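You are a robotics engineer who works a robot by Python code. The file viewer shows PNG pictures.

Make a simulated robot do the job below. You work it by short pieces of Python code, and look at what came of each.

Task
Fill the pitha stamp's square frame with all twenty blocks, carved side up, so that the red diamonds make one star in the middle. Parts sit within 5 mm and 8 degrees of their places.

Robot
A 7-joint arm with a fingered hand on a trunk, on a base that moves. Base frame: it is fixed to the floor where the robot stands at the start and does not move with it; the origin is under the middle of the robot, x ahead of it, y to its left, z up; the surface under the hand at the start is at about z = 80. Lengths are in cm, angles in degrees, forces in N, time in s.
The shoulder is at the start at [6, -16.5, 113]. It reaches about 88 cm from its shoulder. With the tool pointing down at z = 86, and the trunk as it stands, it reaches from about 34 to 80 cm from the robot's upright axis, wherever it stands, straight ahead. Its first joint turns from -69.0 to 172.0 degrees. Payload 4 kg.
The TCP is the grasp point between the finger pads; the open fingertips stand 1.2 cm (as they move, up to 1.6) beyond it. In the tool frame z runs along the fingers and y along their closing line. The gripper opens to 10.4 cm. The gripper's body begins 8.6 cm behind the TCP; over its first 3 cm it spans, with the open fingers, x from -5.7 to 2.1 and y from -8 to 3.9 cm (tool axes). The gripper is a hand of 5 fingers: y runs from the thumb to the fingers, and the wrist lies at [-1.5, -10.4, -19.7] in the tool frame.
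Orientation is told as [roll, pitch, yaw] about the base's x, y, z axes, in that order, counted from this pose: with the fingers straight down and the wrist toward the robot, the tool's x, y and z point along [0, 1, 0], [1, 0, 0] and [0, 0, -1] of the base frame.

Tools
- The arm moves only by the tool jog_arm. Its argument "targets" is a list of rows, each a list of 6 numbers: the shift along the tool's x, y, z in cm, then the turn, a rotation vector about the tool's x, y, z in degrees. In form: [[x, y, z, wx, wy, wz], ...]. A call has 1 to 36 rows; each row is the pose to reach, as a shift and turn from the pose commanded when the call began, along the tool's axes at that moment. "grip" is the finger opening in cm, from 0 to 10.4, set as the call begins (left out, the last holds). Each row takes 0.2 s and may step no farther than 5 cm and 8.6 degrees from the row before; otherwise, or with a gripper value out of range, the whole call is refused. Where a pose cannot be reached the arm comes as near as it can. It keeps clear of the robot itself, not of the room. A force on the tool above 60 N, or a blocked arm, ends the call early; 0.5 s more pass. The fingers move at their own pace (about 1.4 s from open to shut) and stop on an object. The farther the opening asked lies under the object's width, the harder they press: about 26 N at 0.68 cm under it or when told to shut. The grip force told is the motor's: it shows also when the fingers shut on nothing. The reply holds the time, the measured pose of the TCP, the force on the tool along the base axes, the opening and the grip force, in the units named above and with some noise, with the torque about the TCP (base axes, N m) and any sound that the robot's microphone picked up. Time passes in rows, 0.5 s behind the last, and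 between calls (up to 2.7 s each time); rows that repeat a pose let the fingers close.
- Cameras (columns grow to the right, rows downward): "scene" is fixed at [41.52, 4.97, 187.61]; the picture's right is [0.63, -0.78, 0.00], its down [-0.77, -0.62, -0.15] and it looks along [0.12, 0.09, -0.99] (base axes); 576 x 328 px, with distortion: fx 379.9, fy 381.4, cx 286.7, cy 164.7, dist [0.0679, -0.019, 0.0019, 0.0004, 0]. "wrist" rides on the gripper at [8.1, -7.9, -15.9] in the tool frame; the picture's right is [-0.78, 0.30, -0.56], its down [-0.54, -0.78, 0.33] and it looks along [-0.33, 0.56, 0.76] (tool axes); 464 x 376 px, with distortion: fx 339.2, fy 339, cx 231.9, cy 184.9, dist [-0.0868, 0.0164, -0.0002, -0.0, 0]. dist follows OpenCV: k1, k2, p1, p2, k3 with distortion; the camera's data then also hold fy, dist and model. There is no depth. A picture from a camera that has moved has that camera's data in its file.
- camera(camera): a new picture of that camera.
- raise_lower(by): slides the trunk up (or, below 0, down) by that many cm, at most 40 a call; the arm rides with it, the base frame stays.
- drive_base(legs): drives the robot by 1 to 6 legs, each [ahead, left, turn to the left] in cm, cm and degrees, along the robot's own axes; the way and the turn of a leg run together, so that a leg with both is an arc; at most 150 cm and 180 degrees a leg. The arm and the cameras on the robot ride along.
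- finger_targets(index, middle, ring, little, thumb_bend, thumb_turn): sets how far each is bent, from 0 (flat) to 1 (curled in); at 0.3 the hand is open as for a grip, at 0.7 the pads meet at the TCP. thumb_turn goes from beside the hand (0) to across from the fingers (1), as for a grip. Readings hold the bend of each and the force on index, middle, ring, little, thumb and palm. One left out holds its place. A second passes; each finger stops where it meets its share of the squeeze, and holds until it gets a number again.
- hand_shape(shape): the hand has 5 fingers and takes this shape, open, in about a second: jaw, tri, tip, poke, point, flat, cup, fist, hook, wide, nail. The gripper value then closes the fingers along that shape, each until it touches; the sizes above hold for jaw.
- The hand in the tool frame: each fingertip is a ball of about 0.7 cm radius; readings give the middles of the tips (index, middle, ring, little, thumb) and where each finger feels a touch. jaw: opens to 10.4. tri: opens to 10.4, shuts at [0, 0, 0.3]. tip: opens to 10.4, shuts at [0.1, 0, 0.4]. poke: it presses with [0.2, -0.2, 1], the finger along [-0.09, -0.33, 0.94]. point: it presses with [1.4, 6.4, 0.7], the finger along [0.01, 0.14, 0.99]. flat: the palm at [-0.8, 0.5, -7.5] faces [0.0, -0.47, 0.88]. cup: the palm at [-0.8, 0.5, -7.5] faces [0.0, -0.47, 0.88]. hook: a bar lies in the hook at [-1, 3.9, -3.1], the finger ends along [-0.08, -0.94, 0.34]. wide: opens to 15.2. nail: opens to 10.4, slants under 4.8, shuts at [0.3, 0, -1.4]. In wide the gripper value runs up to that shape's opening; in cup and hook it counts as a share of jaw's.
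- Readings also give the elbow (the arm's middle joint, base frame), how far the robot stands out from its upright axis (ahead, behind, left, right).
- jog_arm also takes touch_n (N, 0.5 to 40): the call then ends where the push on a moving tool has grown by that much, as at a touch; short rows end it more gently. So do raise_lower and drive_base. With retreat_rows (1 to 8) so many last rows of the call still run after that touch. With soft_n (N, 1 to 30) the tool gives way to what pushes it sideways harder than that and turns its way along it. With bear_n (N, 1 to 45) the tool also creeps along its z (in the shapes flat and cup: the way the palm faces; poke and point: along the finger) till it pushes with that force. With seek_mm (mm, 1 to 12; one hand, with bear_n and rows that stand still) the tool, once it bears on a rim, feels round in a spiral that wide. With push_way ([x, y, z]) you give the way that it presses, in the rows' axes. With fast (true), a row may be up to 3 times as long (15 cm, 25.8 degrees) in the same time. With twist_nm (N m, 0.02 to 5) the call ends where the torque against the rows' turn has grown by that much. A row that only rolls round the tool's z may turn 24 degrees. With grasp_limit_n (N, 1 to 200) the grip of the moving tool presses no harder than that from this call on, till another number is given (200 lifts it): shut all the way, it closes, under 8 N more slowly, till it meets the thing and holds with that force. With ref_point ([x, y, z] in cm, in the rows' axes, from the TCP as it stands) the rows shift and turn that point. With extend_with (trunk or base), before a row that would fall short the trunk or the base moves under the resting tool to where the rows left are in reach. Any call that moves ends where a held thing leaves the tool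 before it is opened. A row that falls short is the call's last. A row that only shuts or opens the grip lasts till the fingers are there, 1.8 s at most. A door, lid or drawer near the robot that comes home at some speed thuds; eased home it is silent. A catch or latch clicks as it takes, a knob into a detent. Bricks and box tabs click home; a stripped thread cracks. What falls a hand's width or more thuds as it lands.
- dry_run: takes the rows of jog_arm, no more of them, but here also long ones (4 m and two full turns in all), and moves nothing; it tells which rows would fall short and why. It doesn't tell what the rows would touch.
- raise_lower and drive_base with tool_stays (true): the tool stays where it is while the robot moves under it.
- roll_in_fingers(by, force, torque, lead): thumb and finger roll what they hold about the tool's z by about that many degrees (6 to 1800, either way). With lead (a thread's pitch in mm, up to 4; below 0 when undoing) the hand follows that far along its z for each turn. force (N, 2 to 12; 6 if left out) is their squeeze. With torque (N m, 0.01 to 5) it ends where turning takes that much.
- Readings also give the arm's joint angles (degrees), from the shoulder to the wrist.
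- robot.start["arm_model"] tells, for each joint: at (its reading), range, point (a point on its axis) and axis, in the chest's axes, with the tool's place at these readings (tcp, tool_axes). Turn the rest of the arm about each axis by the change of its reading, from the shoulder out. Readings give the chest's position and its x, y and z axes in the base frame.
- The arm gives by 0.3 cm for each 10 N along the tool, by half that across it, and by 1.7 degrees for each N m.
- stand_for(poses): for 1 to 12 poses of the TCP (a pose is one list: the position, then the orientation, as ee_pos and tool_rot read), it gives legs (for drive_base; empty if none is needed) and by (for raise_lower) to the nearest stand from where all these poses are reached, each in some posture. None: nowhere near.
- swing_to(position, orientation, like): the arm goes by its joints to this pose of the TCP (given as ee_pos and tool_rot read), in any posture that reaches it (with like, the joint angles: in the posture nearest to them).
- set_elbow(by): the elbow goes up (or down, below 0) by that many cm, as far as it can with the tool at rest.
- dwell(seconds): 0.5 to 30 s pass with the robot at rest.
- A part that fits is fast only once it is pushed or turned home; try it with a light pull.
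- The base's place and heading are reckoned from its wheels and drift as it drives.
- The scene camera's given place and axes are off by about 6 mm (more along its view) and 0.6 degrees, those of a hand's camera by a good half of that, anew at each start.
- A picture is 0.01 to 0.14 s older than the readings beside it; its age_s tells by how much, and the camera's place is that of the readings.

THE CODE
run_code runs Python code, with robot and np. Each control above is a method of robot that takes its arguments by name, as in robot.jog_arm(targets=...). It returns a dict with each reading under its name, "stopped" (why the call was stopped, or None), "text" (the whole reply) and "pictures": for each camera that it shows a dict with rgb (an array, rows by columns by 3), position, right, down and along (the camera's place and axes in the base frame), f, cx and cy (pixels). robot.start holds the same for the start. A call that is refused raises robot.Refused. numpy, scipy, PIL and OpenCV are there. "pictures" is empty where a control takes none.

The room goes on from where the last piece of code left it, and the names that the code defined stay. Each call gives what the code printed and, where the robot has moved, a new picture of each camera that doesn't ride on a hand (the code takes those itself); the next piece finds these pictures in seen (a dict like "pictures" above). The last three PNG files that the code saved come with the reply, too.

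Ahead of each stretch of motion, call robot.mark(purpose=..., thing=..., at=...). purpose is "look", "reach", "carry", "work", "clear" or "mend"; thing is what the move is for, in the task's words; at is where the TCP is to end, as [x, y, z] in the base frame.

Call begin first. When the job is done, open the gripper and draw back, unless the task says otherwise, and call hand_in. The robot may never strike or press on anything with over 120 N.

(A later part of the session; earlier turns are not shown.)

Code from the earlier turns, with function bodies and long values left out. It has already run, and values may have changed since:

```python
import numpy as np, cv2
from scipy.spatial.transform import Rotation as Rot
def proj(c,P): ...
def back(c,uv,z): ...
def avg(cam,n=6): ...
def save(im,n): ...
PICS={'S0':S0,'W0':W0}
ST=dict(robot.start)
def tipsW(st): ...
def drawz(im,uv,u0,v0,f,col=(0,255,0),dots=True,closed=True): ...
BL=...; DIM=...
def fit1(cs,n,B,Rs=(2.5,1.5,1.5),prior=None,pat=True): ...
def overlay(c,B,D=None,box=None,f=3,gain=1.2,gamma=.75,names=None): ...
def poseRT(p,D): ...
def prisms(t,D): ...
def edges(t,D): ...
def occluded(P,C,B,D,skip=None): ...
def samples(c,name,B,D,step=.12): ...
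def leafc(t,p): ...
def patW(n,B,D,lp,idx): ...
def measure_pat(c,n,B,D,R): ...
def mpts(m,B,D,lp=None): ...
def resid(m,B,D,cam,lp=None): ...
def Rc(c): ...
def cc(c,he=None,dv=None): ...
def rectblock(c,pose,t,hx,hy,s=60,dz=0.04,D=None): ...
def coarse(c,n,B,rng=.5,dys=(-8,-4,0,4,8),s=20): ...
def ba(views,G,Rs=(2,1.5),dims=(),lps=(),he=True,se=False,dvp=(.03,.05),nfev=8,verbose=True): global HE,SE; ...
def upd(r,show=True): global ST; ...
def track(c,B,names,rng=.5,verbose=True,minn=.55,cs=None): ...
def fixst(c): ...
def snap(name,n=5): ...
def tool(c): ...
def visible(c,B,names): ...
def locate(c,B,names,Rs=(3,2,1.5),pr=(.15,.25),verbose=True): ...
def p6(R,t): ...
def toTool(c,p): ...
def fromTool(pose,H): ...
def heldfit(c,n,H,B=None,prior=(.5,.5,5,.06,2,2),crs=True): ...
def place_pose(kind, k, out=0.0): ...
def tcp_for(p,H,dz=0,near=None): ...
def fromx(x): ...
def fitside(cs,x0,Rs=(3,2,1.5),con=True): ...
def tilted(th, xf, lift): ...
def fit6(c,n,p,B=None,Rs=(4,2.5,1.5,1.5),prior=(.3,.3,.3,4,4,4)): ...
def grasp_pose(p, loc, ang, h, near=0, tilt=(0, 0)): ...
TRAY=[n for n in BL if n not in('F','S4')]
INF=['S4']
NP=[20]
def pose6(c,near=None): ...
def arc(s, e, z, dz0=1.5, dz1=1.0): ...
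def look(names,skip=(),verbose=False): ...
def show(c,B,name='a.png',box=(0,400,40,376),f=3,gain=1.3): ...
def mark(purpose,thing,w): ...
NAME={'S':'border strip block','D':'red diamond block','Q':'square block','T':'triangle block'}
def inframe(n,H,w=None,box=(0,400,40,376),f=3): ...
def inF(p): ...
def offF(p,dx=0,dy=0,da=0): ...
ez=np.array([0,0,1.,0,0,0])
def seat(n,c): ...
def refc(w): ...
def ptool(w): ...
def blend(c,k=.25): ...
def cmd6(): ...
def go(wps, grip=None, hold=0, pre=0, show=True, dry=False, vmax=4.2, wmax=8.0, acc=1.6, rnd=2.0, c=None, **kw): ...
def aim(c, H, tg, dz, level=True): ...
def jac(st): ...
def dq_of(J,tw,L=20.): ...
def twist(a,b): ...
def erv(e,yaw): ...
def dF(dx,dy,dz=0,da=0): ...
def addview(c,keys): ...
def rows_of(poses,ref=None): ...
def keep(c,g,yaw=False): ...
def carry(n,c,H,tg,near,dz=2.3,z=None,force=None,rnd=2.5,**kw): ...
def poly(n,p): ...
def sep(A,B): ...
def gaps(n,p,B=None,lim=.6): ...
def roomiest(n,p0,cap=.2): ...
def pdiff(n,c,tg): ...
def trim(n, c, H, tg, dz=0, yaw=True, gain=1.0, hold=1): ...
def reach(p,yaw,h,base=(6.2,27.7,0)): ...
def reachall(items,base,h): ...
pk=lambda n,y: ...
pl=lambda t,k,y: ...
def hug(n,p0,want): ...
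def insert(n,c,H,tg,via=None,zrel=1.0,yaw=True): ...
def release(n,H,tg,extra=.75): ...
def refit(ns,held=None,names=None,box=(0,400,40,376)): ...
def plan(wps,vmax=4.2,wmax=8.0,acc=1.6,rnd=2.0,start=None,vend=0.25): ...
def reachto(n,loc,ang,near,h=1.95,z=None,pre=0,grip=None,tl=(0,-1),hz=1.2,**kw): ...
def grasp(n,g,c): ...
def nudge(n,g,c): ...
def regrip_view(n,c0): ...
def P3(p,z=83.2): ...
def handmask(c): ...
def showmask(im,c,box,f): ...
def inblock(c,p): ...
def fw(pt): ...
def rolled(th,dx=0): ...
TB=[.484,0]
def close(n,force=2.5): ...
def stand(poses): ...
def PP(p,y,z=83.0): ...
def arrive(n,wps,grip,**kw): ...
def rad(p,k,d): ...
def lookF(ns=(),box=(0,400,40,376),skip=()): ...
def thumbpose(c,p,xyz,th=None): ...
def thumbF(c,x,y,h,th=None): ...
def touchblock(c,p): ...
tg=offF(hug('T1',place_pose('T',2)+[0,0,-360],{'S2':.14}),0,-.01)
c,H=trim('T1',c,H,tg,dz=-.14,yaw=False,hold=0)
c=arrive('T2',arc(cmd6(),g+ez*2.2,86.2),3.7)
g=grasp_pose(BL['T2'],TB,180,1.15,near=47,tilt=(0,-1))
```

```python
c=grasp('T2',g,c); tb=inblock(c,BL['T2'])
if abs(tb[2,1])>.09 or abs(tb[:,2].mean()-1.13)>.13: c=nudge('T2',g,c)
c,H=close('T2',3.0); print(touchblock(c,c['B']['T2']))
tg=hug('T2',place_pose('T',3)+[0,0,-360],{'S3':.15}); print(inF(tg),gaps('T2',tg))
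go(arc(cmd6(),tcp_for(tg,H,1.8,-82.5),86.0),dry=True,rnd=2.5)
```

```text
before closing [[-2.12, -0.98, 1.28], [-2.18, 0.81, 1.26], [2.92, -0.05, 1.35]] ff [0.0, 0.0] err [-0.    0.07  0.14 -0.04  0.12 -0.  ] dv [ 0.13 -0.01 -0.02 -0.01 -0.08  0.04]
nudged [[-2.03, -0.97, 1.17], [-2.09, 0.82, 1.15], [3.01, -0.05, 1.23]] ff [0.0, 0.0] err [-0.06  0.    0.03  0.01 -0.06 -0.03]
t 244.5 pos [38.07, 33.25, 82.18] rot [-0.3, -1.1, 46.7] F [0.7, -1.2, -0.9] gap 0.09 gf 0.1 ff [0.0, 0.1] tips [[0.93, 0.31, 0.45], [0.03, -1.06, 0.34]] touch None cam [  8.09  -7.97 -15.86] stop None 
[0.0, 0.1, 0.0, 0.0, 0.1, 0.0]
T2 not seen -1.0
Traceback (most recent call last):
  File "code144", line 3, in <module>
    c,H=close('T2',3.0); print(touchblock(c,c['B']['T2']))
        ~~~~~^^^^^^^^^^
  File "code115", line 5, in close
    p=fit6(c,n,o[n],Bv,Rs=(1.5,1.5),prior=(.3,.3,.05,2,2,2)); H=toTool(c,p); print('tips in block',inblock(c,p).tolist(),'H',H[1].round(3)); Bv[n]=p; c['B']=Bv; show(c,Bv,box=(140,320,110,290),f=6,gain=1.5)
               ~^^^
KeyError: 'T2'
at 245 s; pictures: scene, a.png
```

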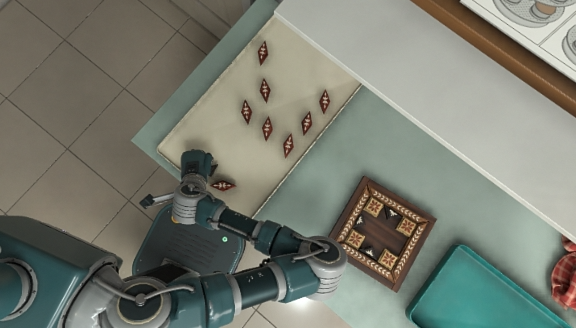

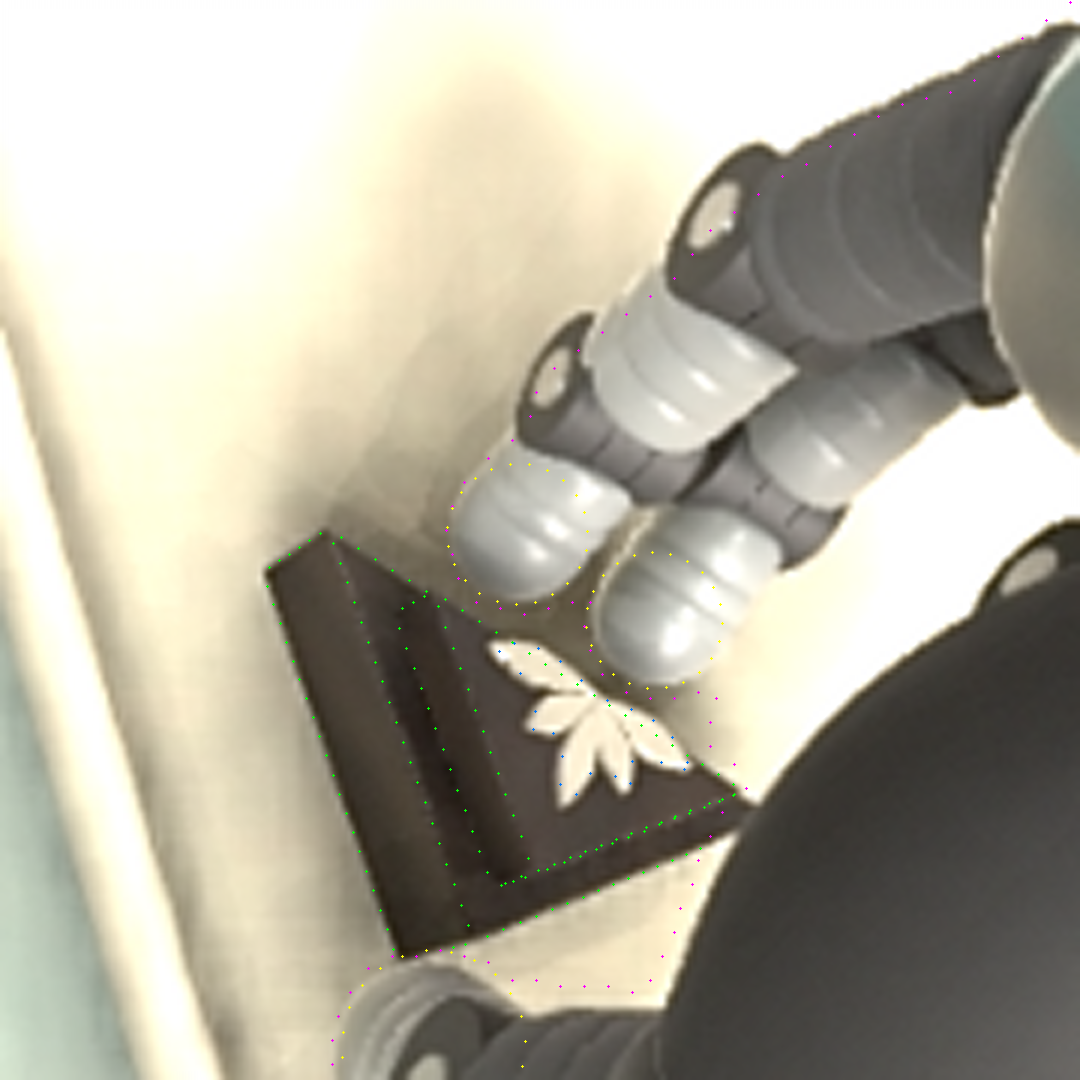

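```python
c=look(TRAY,skip=['T2'],verbose=True); show(c,{k:BL[k] for k in TRAY if k!='T2'},box=(0,464,0,376),f=2)
s_=avg('scene'); save(overlay(s_,{},box=(150,270,120,220),f=9,gain=1.2),'b.png')
```

```text
loc ['D1', 'D8'] dv [ 0.04  0.06  0.03 -0.06 -0.   -0.04] n 636 med 0.13
at 245 s; pictures: a.png, b.png
```

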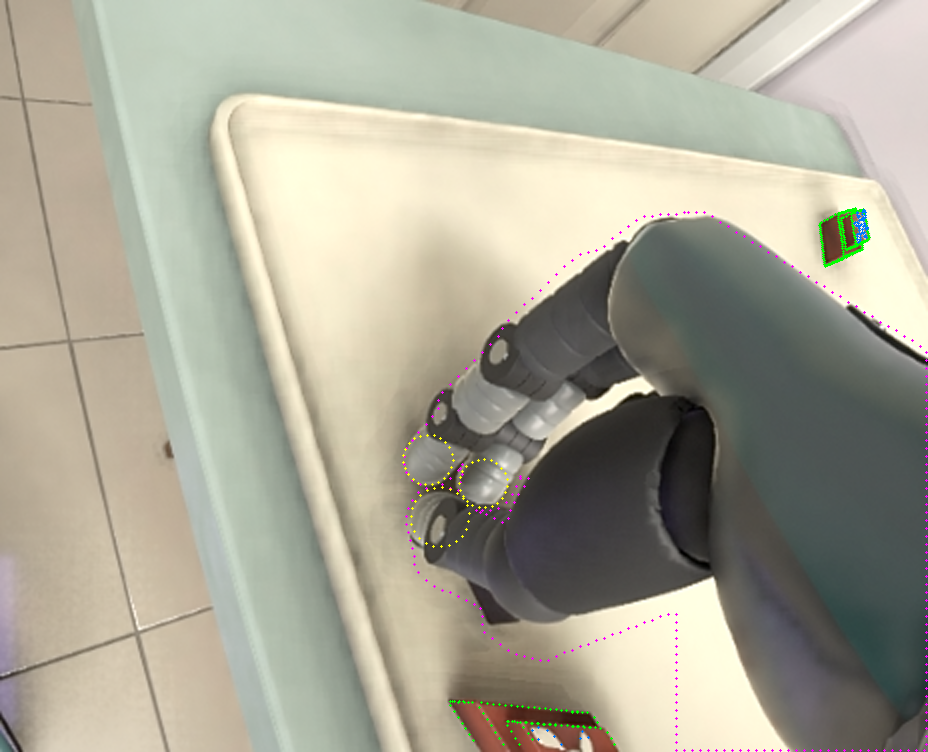

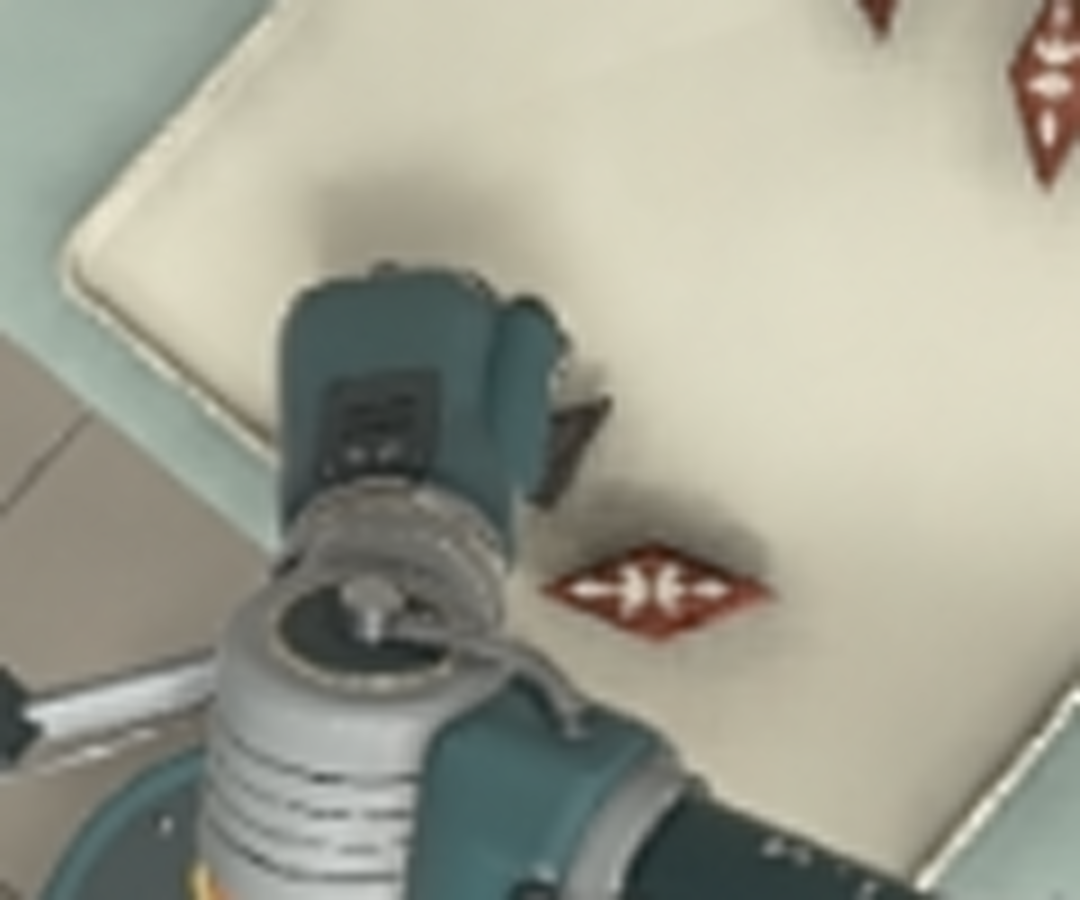

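```python
ks_=cc(s_); k=cc(c); z0=DIM['z0']
o=track(s_,BL,['D8'],rng=1.0); dsc=BL['D8'][:2]-o['D8'][:2] if 'D8' in o else 0
for uv,z in(((217.3,163.9),z0+1.35),((210.4,175.6),z0),((209,173.5),z0+1.35)): print(back(ks_,np.array(uv),z)[0,:2]+dsc)
print(back(k,np.array([244.8,311]),z0),back(k,np.array([233.5,290]),z0),back(k,np.array([258,310]),z0))
print(tipsW(c['st'])[[0,1,4]].round(2)); save(overlay(c,{},box=(190,290,210,330),f=9,gain=2.0),'a.png')
```

```text
D8 0.93 [ 38.86  24.78 -51.08] d [-0.02 -0.05 -0.17] (259, 0.1)
[42.56838867 29.80979907]
[38.81543075 29.45889198]
[39.05226298 29.83809001]
[[38.70452339 29.08850057 80.66341389]] [[38.41573076 30.46454638 80.66341389]] [[39.65284287 28.78857386 80.66341389]]
[[37.61 34.05 81.76]
 [39.11 32.93 81.89]
 [37.32 32.43 81.85]]
at 245 s; pictures: a.png
```

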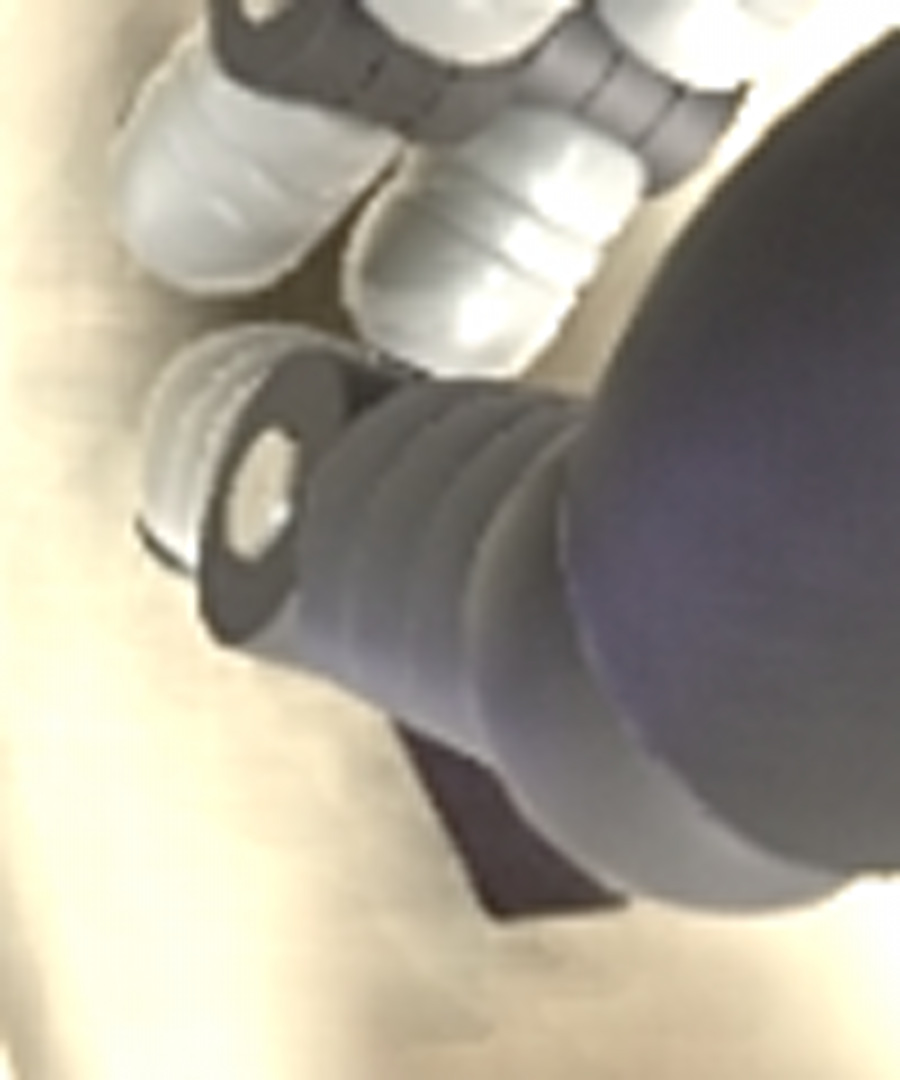

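```python
L_=[(k_,v['st']['time'],v['st']['shape'],v['st']['finger_gap']) for k_,v in PICS.items() if v['st']['time']>180]; print(L_)
def pick(t): return [v for k_,v in PICS.items() if abs(v['st']['time']-t)<.05][-1]
ims=[]
for k_,v in PICS.items():
    st=v['st']
    if (180.5<st['time']<182.5) or (195.2<st['time']<197.1) or (242.9<st['time']<244.2):
        n='T4' if st['time']<190 else 'T3' if st['time']<200 else 'T2'; p=v['B'][n]
        im=showmask(overlay(v,{n:p},box=(185,245,235,305),f=7,gain=1.5 if n!='T3' else 1.1),v,(185,245,235,305),7)
        Rr,tt=poseRT(p,DIM); P=np.array([[x,0,z] for x in np.arange(1.9,3.6,.1) for z in(inblock(v,p)[2,2],)])@Rr.T+tt; drawz(im,proj(cc(v),P),185,235,7,(255,0,0)); ims.append(im); print(k_,n,st['time'],inblock(v,p).tolist())
save(np.concatenate([np.concatenate(ims[:3],1),np.concatenate((ims[3:]+ims)[:3],1)],0),'a.png')
```

```text
Traceback (most recent call last):
  File "code147", line 1, in <module>
    L_=[(k_,v['st']['time'],v['st']['shape'],v['st']['finger_gap']) for k_,v in PICS.items() if v['st']['time']>180]; print(L_)
                                                                                                ~^^^^^^
KeyError: 'st'
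at 245 s; pictures: none, as the robot has not moved
```

```python
ims=[]
for k_,v in PICS.items():
    if 'st' not in v or 'B' not in v: continue
    st=v['st']
    if (180.5<st['time']<182.5) or (195.2<st['time']<197.1) or (242.3<st['time']<244.2):
        n='T4' if st['time']<190 else 'T3' if st['time']<200 else 'T2'; p=v['B'][n]
        im=showmask(overlay(v,{n:p},box=(185,245,235,305),f=7,gain=1.5 if n!='T3' else 1.1),v,(185,245,235,305),7)
        Rr,tt=poseRT(p,DIM); P=np.array([[x,0,z] for x in np.arange(1.9,3.6,.1) for z in(inblock(v,p)[2,2],)])@Rr.T+tt; drawz(im,proj(cc(v),P),185,235,7,(255,0,0)); ims.append(im); print(k_,n,st['time'],inblock(v,p).tolist())
save(np.concatenate([np.concatenate(ims[:3],1),np.concatenate((ims[3:]+ims)[:3],1)],0),'a.png')
```

```text
P85 T4 181.0 [[-2.27, -0.82, 1.14], [-2.1, 0.88, 1.14], [3.14, -0.0, 1.15]]
P86 T4 182.3 [[-1.58, -0.93, 1.09], [-1.61, 0.81, 1.13], [2.51, 0.01, 1.21]]
P94 T3 195.7 [[-2.04, -0.98, 1.25], [-2.05, 0.76, 1.16], [2.86, -0.07, 1.2]]
P95 T3 197.0 [[-1.54, -0.89, 1.21], [-1.54, 0.68, 1.09], [2.42, -0.03, 1.19]]
P118 T2 242.5 [[-2.12, -0.98, 1.28], [-2.18, 0.81, 1.26], [2.92, -0.05, 1.35]]
P119 T2 243.0 [[-2.03, -0.97, 1.17], [-2.09, 0.82, 1.15], [3.01, -0.05, 1.23]]
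at 245 s; pictures: a.png
```

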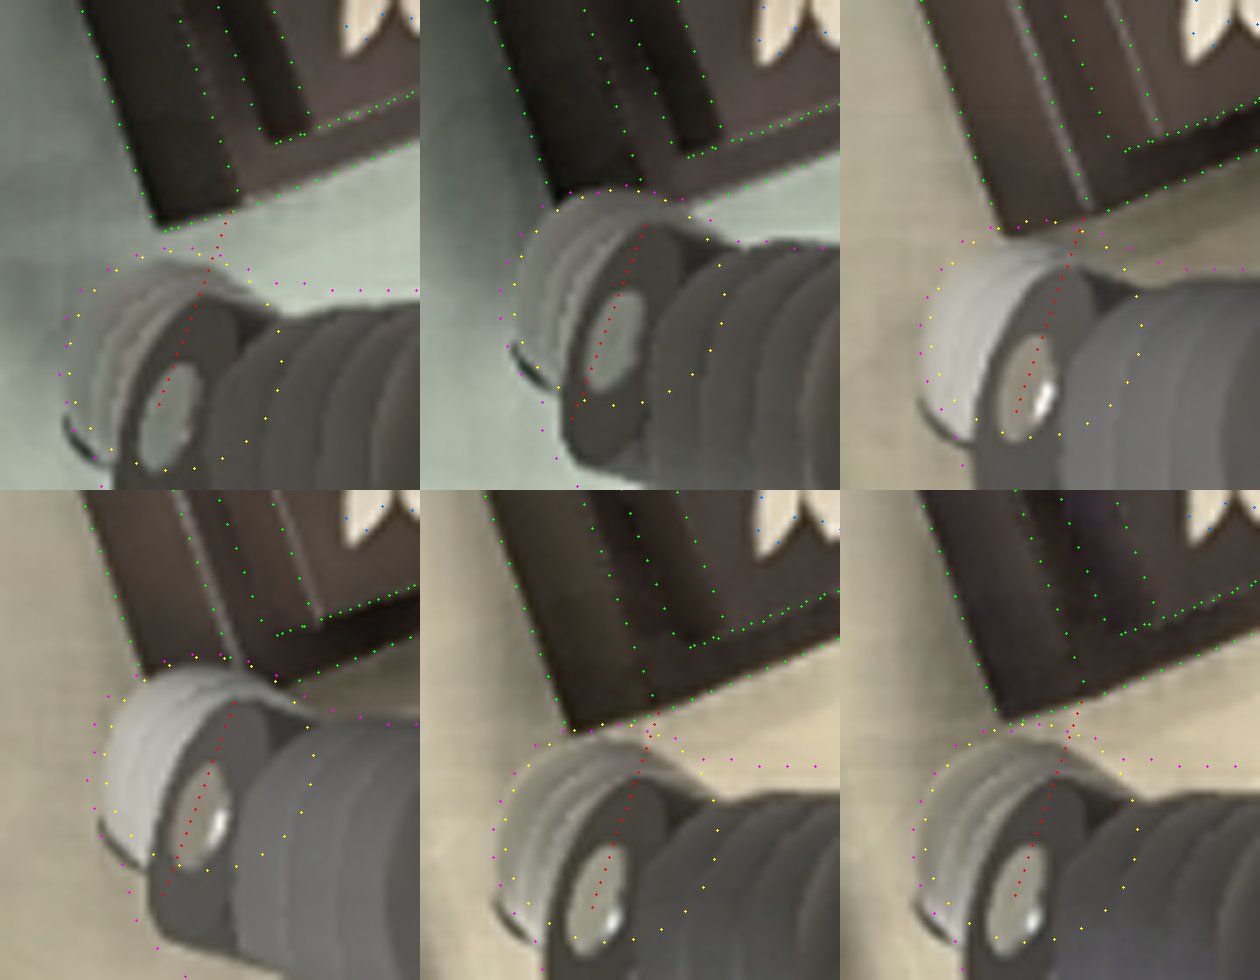

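```python
BL['T2']=np.array([39.76,30.68,-124.]); g=grasp_pose(BL['T2'],TB,180,1.1,near=50,tilt=(0,-1)); mark('mend',NAME['T'],g)
W=[cmd6()+ez*2.7,g+ez*2.7,g+ez*2.3]; assert go(W,dry=True,rnd=1.0,vmax=2)
r=go(W,grip=3.7,rnd=1.0,vmax=2,pre=1)
c=look(TRAY,skip=['T2'],verbose=True); sc,p=coarse(c,'T2',BL,1.0,dys=(-12,-9,-6,-3,0,3,6,9,12)); print(sc,p); BL['T2']=p; BL.update(track(c,BL,['T2'])); print(inblock(c,BL['T2'])); show(c,{k:BL[k] for k in TRAY}); blend(c)
```

```text
6 every row is in reach
t 247.0 pos [39.39, 30.37, 84.58] rot [0.0, -1.1, 55.9] F [0.2, 0.4, -0.6] gap 3.61 gf 0.1 ff [0.1, 0.0] tips [[0.77, 2.51, 0.5], [0.0, -2.66, 0.26]] touch None cam [  8.09  -7.82 -15.78] stop None 
   rows 7 q [56.2, 58.5, -104.5, 135.6, 11.5, -51.2, 60.4] elbow [38.73, -9.44, 113.92] chest z 124.92 []
loc ['D1', 'D8'] dv [-0.06  0.04  0.06 -0.06  0.04  0.08] n 639 med 0.15
0.9408848639751978 [  39.89207002   29.98174682 -130.        ]
T2 0.94 [  39.89   29.97 -129.51] d [-0.01 -0.02  0.49] (299, 0.1)
[[-2.51 -1.66  3.48]
 [-2.74  0.03  3.58]
 [ 2.57 -0.39  3.63]]
at 247 s; pictures: scene, a.png
```

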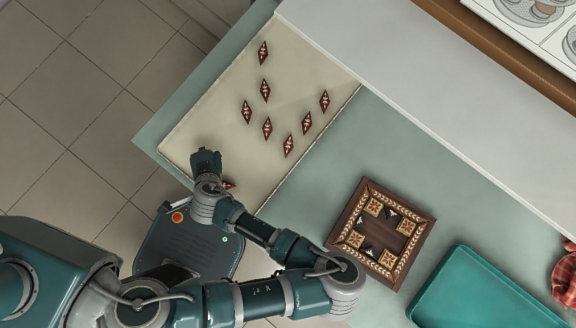

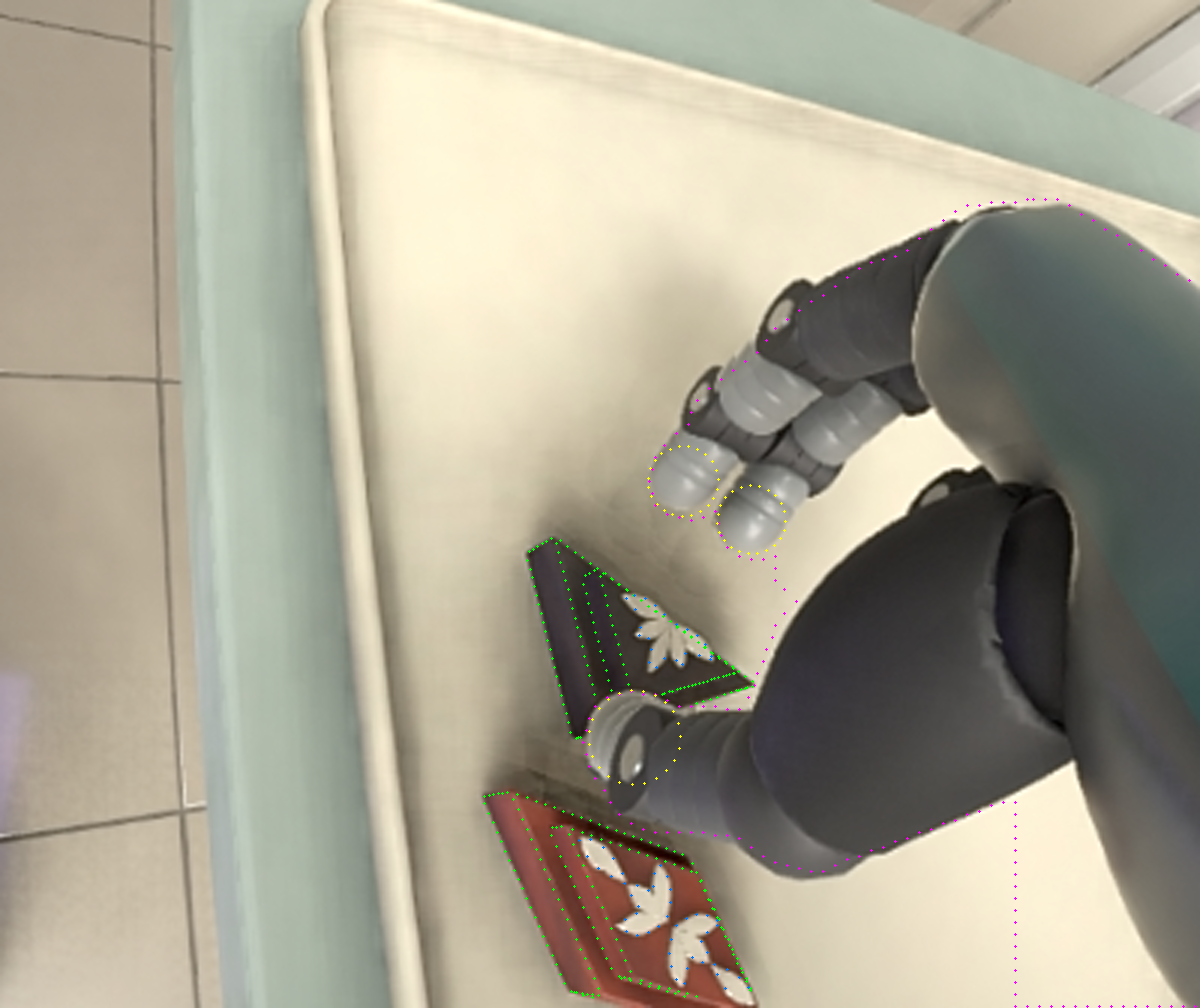

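```python
PIN=np.array([.03,-.07,.35]); g=grasp_pose(BL['D8'],[0,0],112.5,1.97,near=61,tilt=(0,-1)); mark('reach',NAME['D'],g)
r=upd(robot.hand_shape(shape='tip'))
W=[np.r_[g[:2],84.6,g[3:]],g+ez*1.25]; assert go(W,dry=True,rnd=.6,vmax=1.3)
r=go(W,grip=2.9,rnd=.6,vmax=1.3,hold=1)
c=look(TRAY,verbose=True); BL.update(track(c,BL,['D8'])); print('arm err',(pose6(c)-cmd6()).round(2),inblock(c,BL['D8']).tolist(),ST['fingertips']); blend(c); show(c,{k:BL[k] for k in TRAY})
```

```text
t 247.9 pos [39.43, 30.35, 84.55] rot [0.0, -1.1, 55.9] F [0.1, -0.1, -0.8] gap 9.82 gf 0.1 ff [0.0, 0.0] tips [[-0.02, 5.82, 0.25], [-0.02, -5.86, 0.25]] touch None cam [  8.1   -7.82 -15.78] stop None 
7 every row is in reach
t 250.0 pos [39.09, 24.86, 84.21] rot [-0.1, -1.0, 61.3] F [0.3, 0.6, 1.2] gap 2.94 gf 0.1 ff [0.0, 0.1] tips [[-0.05, 2.1, 0.36], [0.04, -2.26, 0.36]] touch None cam [  8.13  -8.01 -15.96] stop None 
   rows 8 q [57.4, 70.5, -107.8, 136.3, 13.5, -37.9, 50.1] elbow [34.85, -14.18, 117.6] chest z 124.92 []
loc ['D1', 'D8', 'T2'] dv [-0.02  0.08 -0.06 -0.02 -0.03 -0.05] n 1062 med 0.15
D8 0.86 [ 38.88  24.83 -51.23] d [-0.    0.   -0.32] (339, 0.15)
arm err [ 0.08 -0.04  0.03 -0.15  0.09 -0.29] [[-0.67, 2.07, 3.27], [0.92, -1.99, 3.2]] [[-0.05, 2.1, 0.36], [-0.9, -0.35, -4.66], [-2.45, -0.69, -5.56], [-3.68, -0.81, -6.15], [0.04, -2.26, 0.36]]
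at 250 s; pictures: scene, a.png
```

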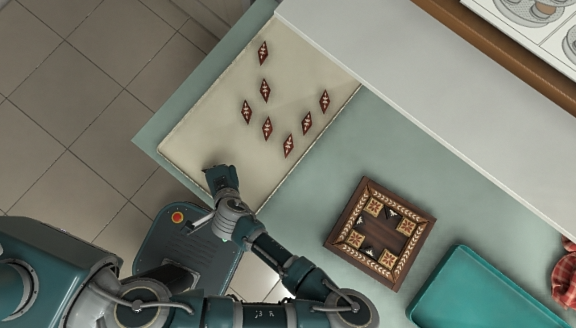

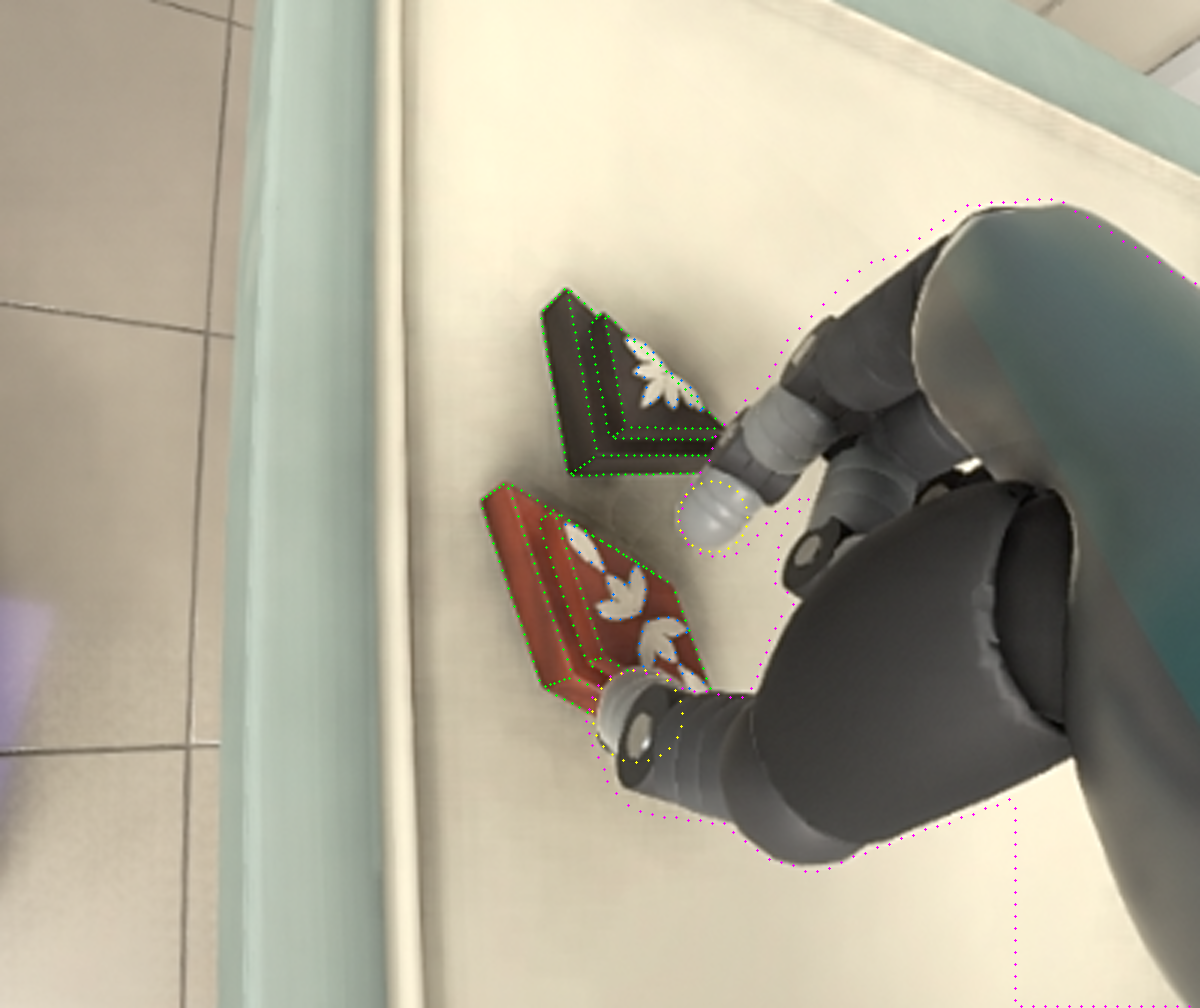

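```python
def pinchframe(c,p,ang):
    t=inblock(c,p); a=np.radians(ang); return np.c_[t[:,0]*np.cos(a)+t[:,1]*np.sin(a),-t[:,0]*np.sin(a)+t[:,1]*np.cos(a),t[:,2]].round(2)
def pickD(n,g,c,force=2.5,zt_=.075):
    c=grasp(n,g,c); e=pose6(c)-keep(c,g); ax=np.array([np.cos(np.radians(g[5])),np.sin(np.radians(g[5]))])
    if abs(e[2])>zt_ or abs(e[0]*ax[1]-e[1]*ax[0])>.17 or abs(e[:2]@ax)>.25: c=nudge(n,g,c)
    c,H=close(n,force); print(pinchframe(c,c['B'][n],g[5]-c['B'][n][2]).tolist(),touchblock(c,c['B'][n])); return c,H
g=grasp_pose(BL['D8'],[0,0],112.5,1.97,near=61,tilt=(0,-1)); c,H=pickD('D8',g,c)
```

```text
before closing [[-0.89, 2.17, 1.94], [0.83, -2.02, 1.86]] ff [0.0, 0.1] err [-0.    0.01 -0.06  0.01 -0.06  0.06] dv [-0.07  0.13 -0.01  0.04 -0.03  0.04]
t 252.3 pos [38.99, 24.72, 82.94] rot [-0.1, -1.0, 61.3] F [0.0, -0.4, 1.0] gap 1.74 gf 2.6 ff [3.4, 2.7] tips [[0.17, 1.63, 0.34], [0.03, -1.61, 0.33]] touch [[0.05, 1.15, 0.61], None, None, None, [-0.02, -1.21, 0.37]] cam [  8.13  -7.84 -15.86] stop None 
[3.4, 0.0, 0.0, 0.0, 2.7, 0.1]
D8 0.81 [ 38.85  24.84 -50.88] d [-0.02  0.02  0.34] (283, 0.13)
fit6 D8 [-0.01  0.01 -0.    0.38  0.44  0.26] 285 0.11
tips in block [[-0.72, 1.58, 1.95], [0.62, -1.38, 1.92]] H [ 0.118 -0.129  2.269]
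[[1.73, 0.08, 1.95], [-1.51, -0.06, 1.92]] [[-0.43, 1.18, 1.68], None, None, None, [0.52, -0.99, 1.88]]
at 252 s; pictures: scene, a.png
```

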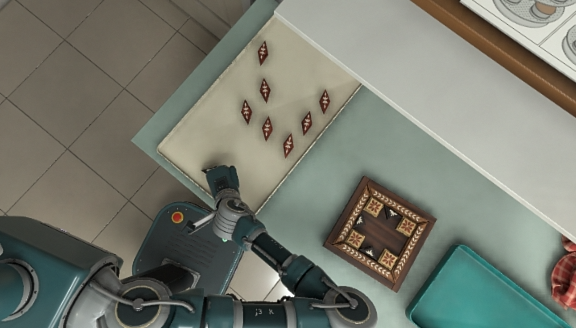

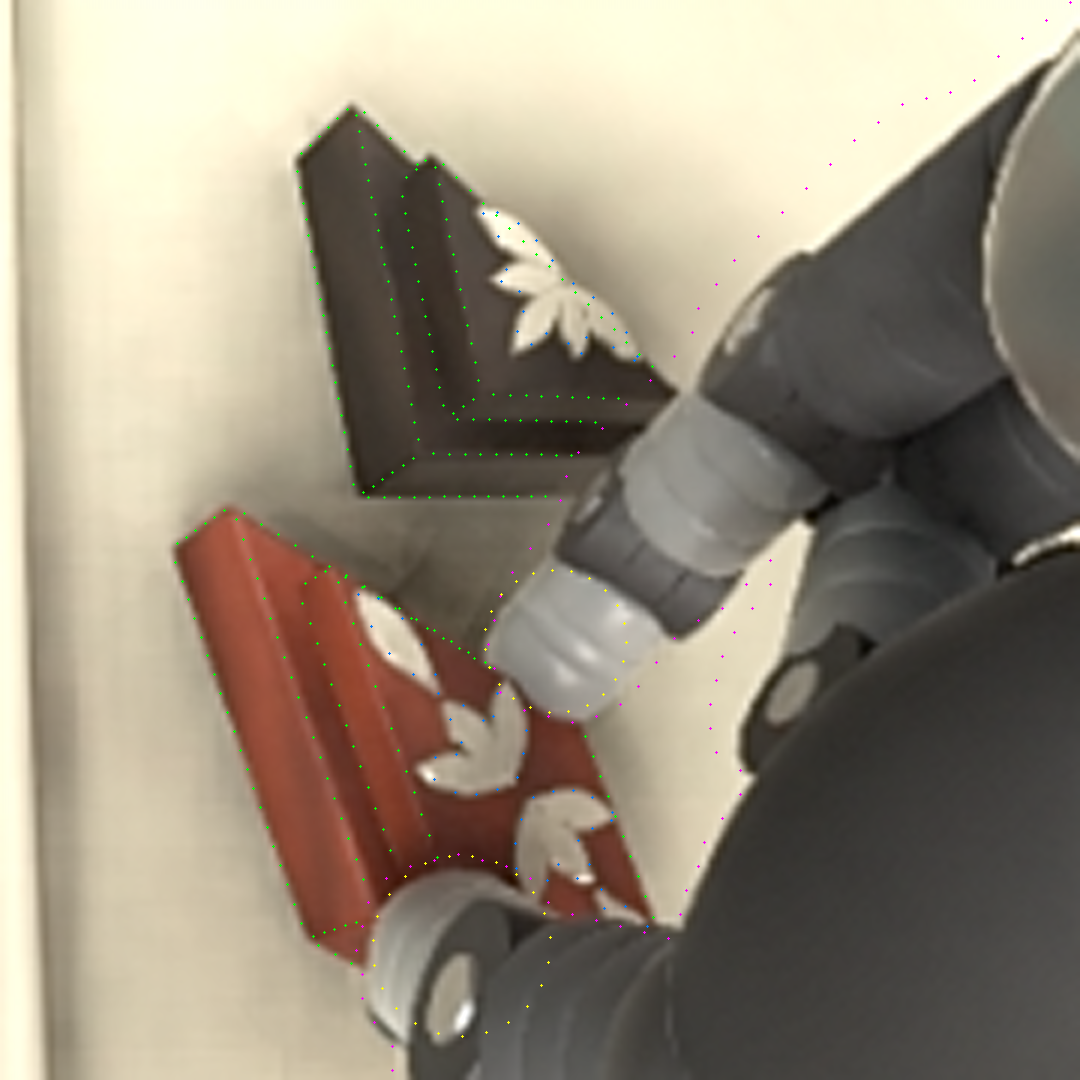

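```python
def heldview(n,H,names):
    NP[0]+=1; c=snap('P%d'%NP[0],8); B={k:BL[k] for k in names if k!=n}; locate(c,B,list(B),verbose=False); B[n]=fromTool(tool(c),H)
    p=fit6(c,n,B[n],B,Rs=(3,2,1.5,1.5),prior=(.3,.3,.15,4,4,4)); H2=toTool(c,p); B[n]=p; c['B']=B
    print('pose',p.round(2),'tips',inblock(c,p).tolist(),'slip',(H2[1]-H[1]).round(3),np.degrees(Rot.from_matrix(H2[0]@H[0].T).as_rotvec()).round(1)); show(c,B,box=(140,320,110,290),f=6,gain=1.3); return c,H2
def dplace(k,r=0.,t=0.,like=None):
    p=place_pose('D',k,r); a=np.radians(p[2]+90); p=p+[t*np.cos(a),t*np.sin(a),0]
    if like is not None: p[2]+=180*round((like-p[2])/180)
    return p
tg=dplace(2,.2,-.05,like=-55); print(inF(tg),gaps('D8',tg)); mark('carry',NAME['D'],tcp_for(tg,H,1,52))
r=go([cmd6()+ez*1.2],hold=2,vmax=.8); print(r['finger forces']); c,H=heldview('D8',H,TRAY)
```

```text
[-1.52, 3.79, -67.5, 0.0, 0.0, 0.0] {'S1': 0.03, 'Q3': 0.093, 'T3': -0.12}
t 253.4 pos [38.94, 24.77, 84.07] rot [-0.1, -1.0, 61.3] F [0.1, -0.6, -0.7] gap 1.75 gf 2.9 ff [2.8, 2.7] tips [[0.06, 1.48, 0.35], [-0.03, -1.83, 0.28]] touch [[0.07, 1.14, 0.51], None, None, None, [-0.02, -1.19, 0.46]] cam [  8.21  -7.83 -15.88] stop None 
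   rows 5 q [56.6, 70.4, -107.4, 136.3, 13.0, -38.1, 50.3] elbow [34.32, -14.43, 117.32] chest z 124.94 []
[2.8, 0.0, 0.1, 0.0, 2.7, 0.1]
fit6 D8 [-0.01 -0.01 -0.05 -0.3   0.87  0.74] 300 0.13
pose [ 38.77  24.86 -49.89  81.77  -1.01   0.88] tips [[-0.55, 1.47, 2.01], [0.72, -1.59, 2.0]] slip [ 0.003 -0.015  0.05 ] [ 0.7  0.6 -0.7]
at 253 s; pictures: scene, a.png
```

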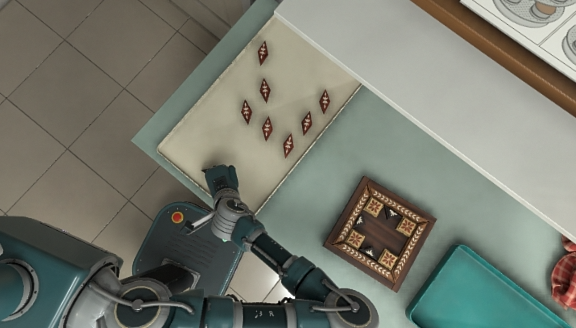

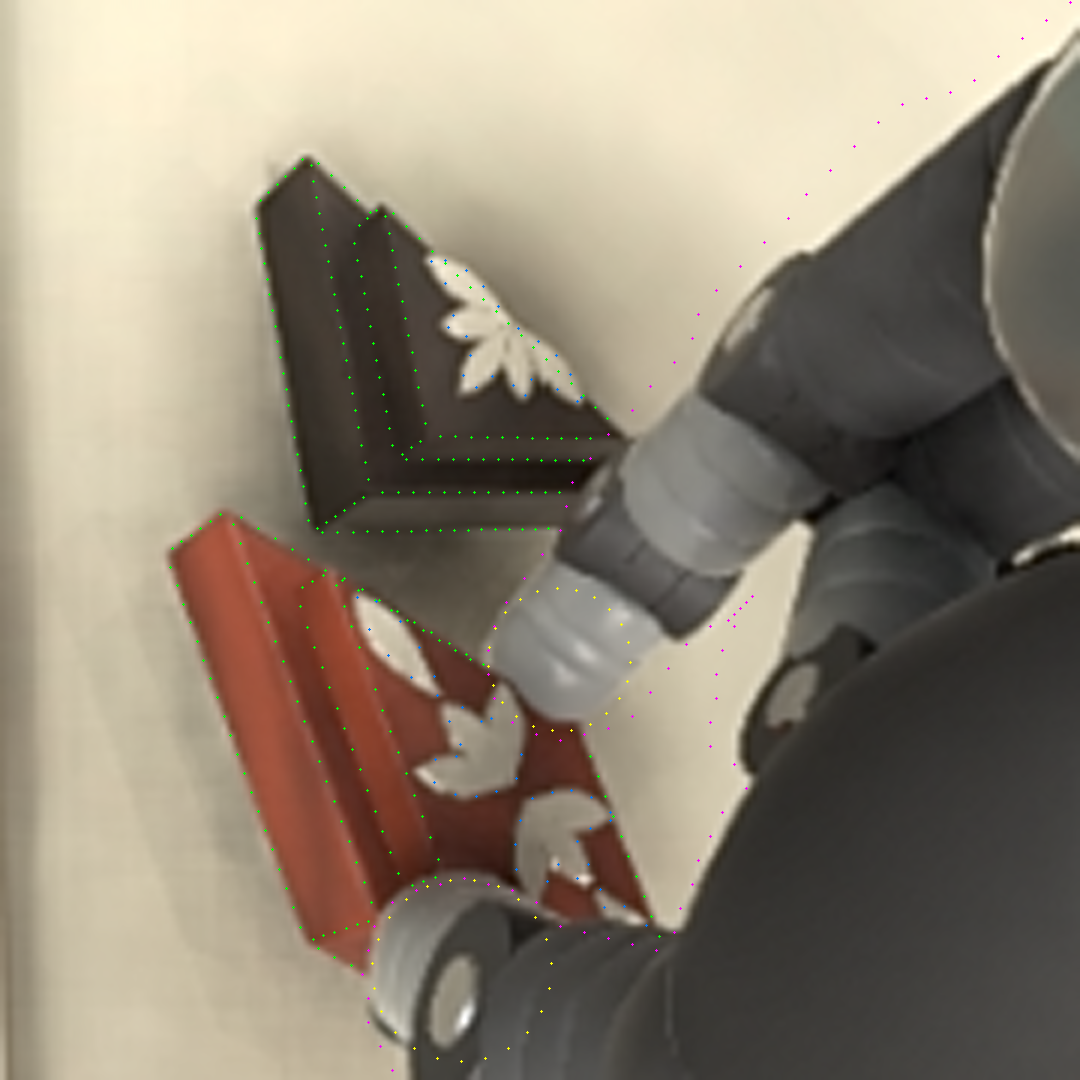

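```python
tg=dplace(2,.17,-.05,like=-55); via=dplace(2,-.35,0.03,like=-55); print(gaps('D8',via))
assert go(arc(cmd6(),tcp_for(via,H,1.0,52),87.0),dry=True,rnd=2.5)
c,H=carry('D8',c,H,via,52,dz=2.4,z=87.0); print(pdiff('D8',c,via),gaps('D8',c['B']['D8']))
```

```text
{'S1': 0.569, 'Q3': 0.229, 'T3': 0.166}
16 every row is in reach
t 257.5 pos [54.44, -13.83, 85.98] rot [-1.5, -1.4, 51.2] F [-0.4, 0.0, 0.1] gap 1.76 gf 2.3 ff [2.5, 2.7] tips [[0.06, 1.48, 0.35], [0.08, -1.69, 0.35]] touch [[0.11, 1.03, 0.36], None, None, None, [0.2, -1.21, 0.35]] cam [  8.21  -7.91 -15.81] stop None 
   rows 16 q [77.4, 97.1, -114.5, 83.7, 146.9, -38.2, -89.7] elbow [22.32, -20.12, 124.57] chest z 125.06 []
loc ['F', 'S4', 'S1', 'S3', 'S2', 'Q1', 'Q2', 'Q4', 'Q3', 'T3', 'T1'] dv [ 0.05 -0.02  0.02  0.02  0.04  0.13] n 2810 med 0.17
fit6 D8 [-0.   -0.03  0.07 -0.44 -1.15 -1.09] 287 0.14
score 0.73 pose [-1.58, 3.26, -68.29, 2.5, 0.6, -1.23] tips [[-0.53, 1.55, 1.94], [0.66, -1.39, 1.87]] slip [ 0.048 -0.053 -0.068] [-0.3 -1.2  1.1]
arm err [-0.13  0.01  0.03 -0.19  0.27  0.31]
[0.20498457 0.00832088 0.79031938] {'S1': 0.537, 'Q3': 0.026, 'T3': 0.25}
at 257 s; pictures: scene, a.png
```

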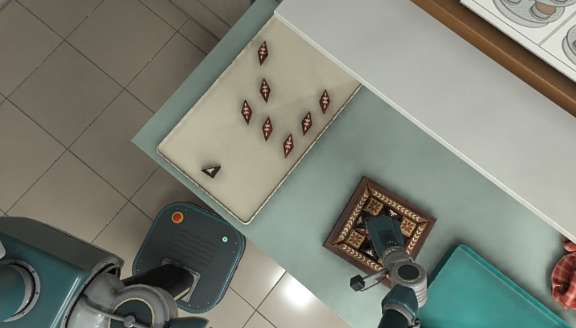

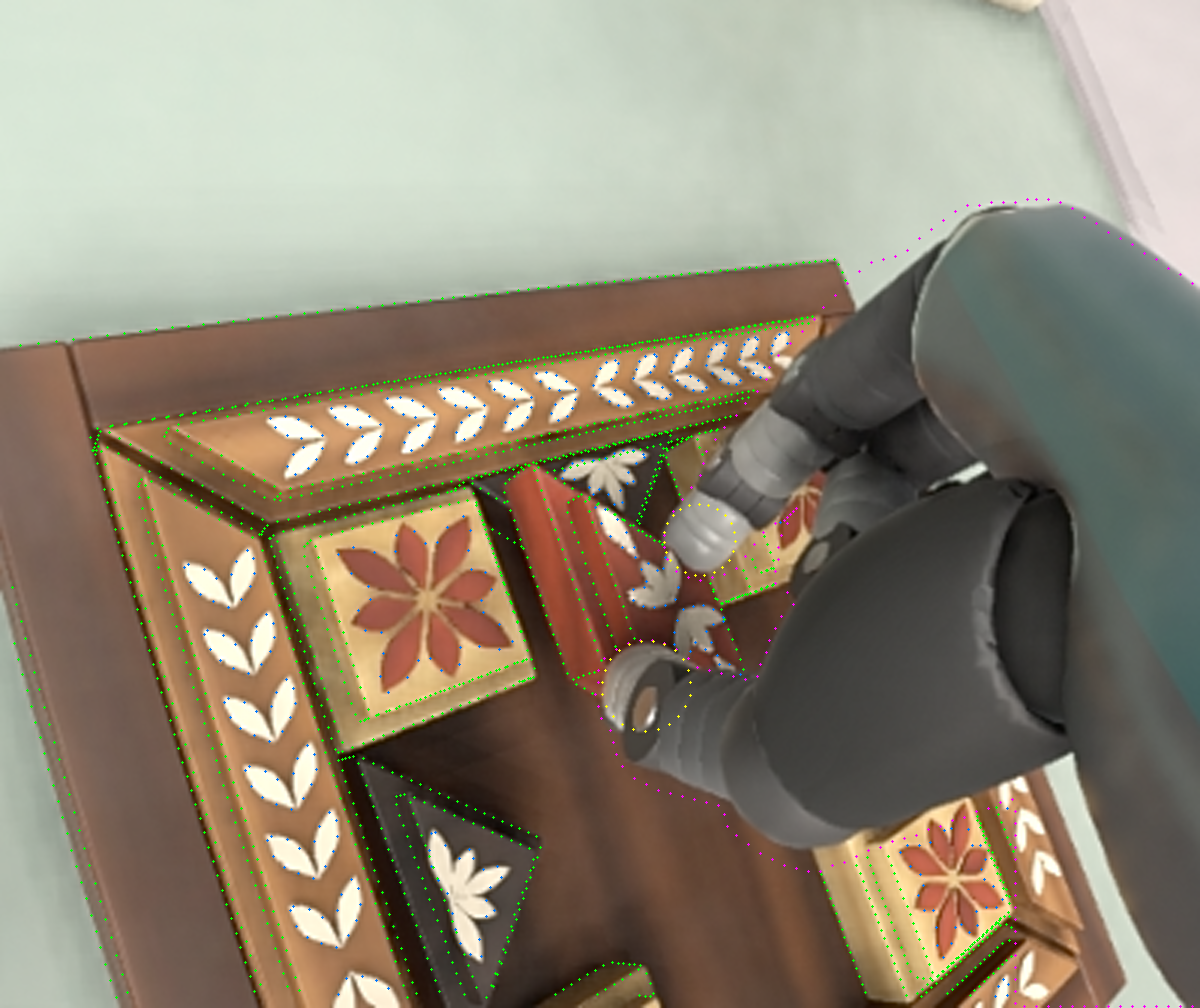

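```python
def inframe(n,H,w=None,box=(60,380,90,376),f=4):
    NP[0]+=1; c=snap('P%d'%NP[0],8); B={k:BL[k] for k in ['F']+INF}; B[n]=fromTool(tool(c),H)
    c['names']=locate(c,B,['F']+INF); B[n]=fromTool(tool(c),H); sc,p=coarse(c,n,B,.3,dys=(-6,-3,0,3,6))
    if sc>.5 and (np.linalg.norm(p[:2]-B[n][:2])>.12 or abs(p[2]-B[n][2])>4): B[n]=p
    p=fit6(c,n,B[n],B,Rs=(3,2,1.5,1.5),prior=(.3,.3,.03,2,2,4)); H2=toTool(c,p); B[n]=p; c['B']={k:v.copy() for k,v in B.items()}; c['held']=n
    print('score',round(sc,2),'pose',inF(p),'tips',inblock(c,p).tolist(),'slip',(H2[1]-H[1]).round(3),np.degrees(Rot.from_matrix(H2[0]@H[0].T).as_rotvec()).round(1))
    if w is not None: print('arm err',(pose6(c)-w).round(2))
    show(c,B,box=box,f=f); return c,H2
c,H=insert('D8',c,H,via,zrel=1.08,yaw=False)
```

```text
t 258.6 F [0.0, -0.2, 0.0] ff [2.6, 2.6] gap 1.76 touch [[0.11, 0.99, 0.37], [0.17, -1.16, 0.43]]
loc ['F', 'S1', 'S2', 'Q1', 'Q2', 'Q3', 'T3', 'T1'] dv [ 0.1  -0.09  0.05  0.03  0.09  0.04] n 2578 med 0.17
fit6 D8 [-0.    0.    0.    0.02 -0.1  -0.12] 287 0.12
score 0.76 pose [-1.38, 3.2, -68.36, 1.01, 0.71, -1.26] tips [[-0.53, 1.56, 1.93], [0.66, -1.38, 1.87]] slip [ 0.003 -0.002 -0.004] [-0.1 -0.1  0.1]
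arm err [ 0.01 -0.05 -0.08 -0.   -0.    0.05]
gaps {'Q3': 0.229, 'T3': 0.149} off [-0.    0.05  0.86]
at 259 s; pictures: scene, a.png
```

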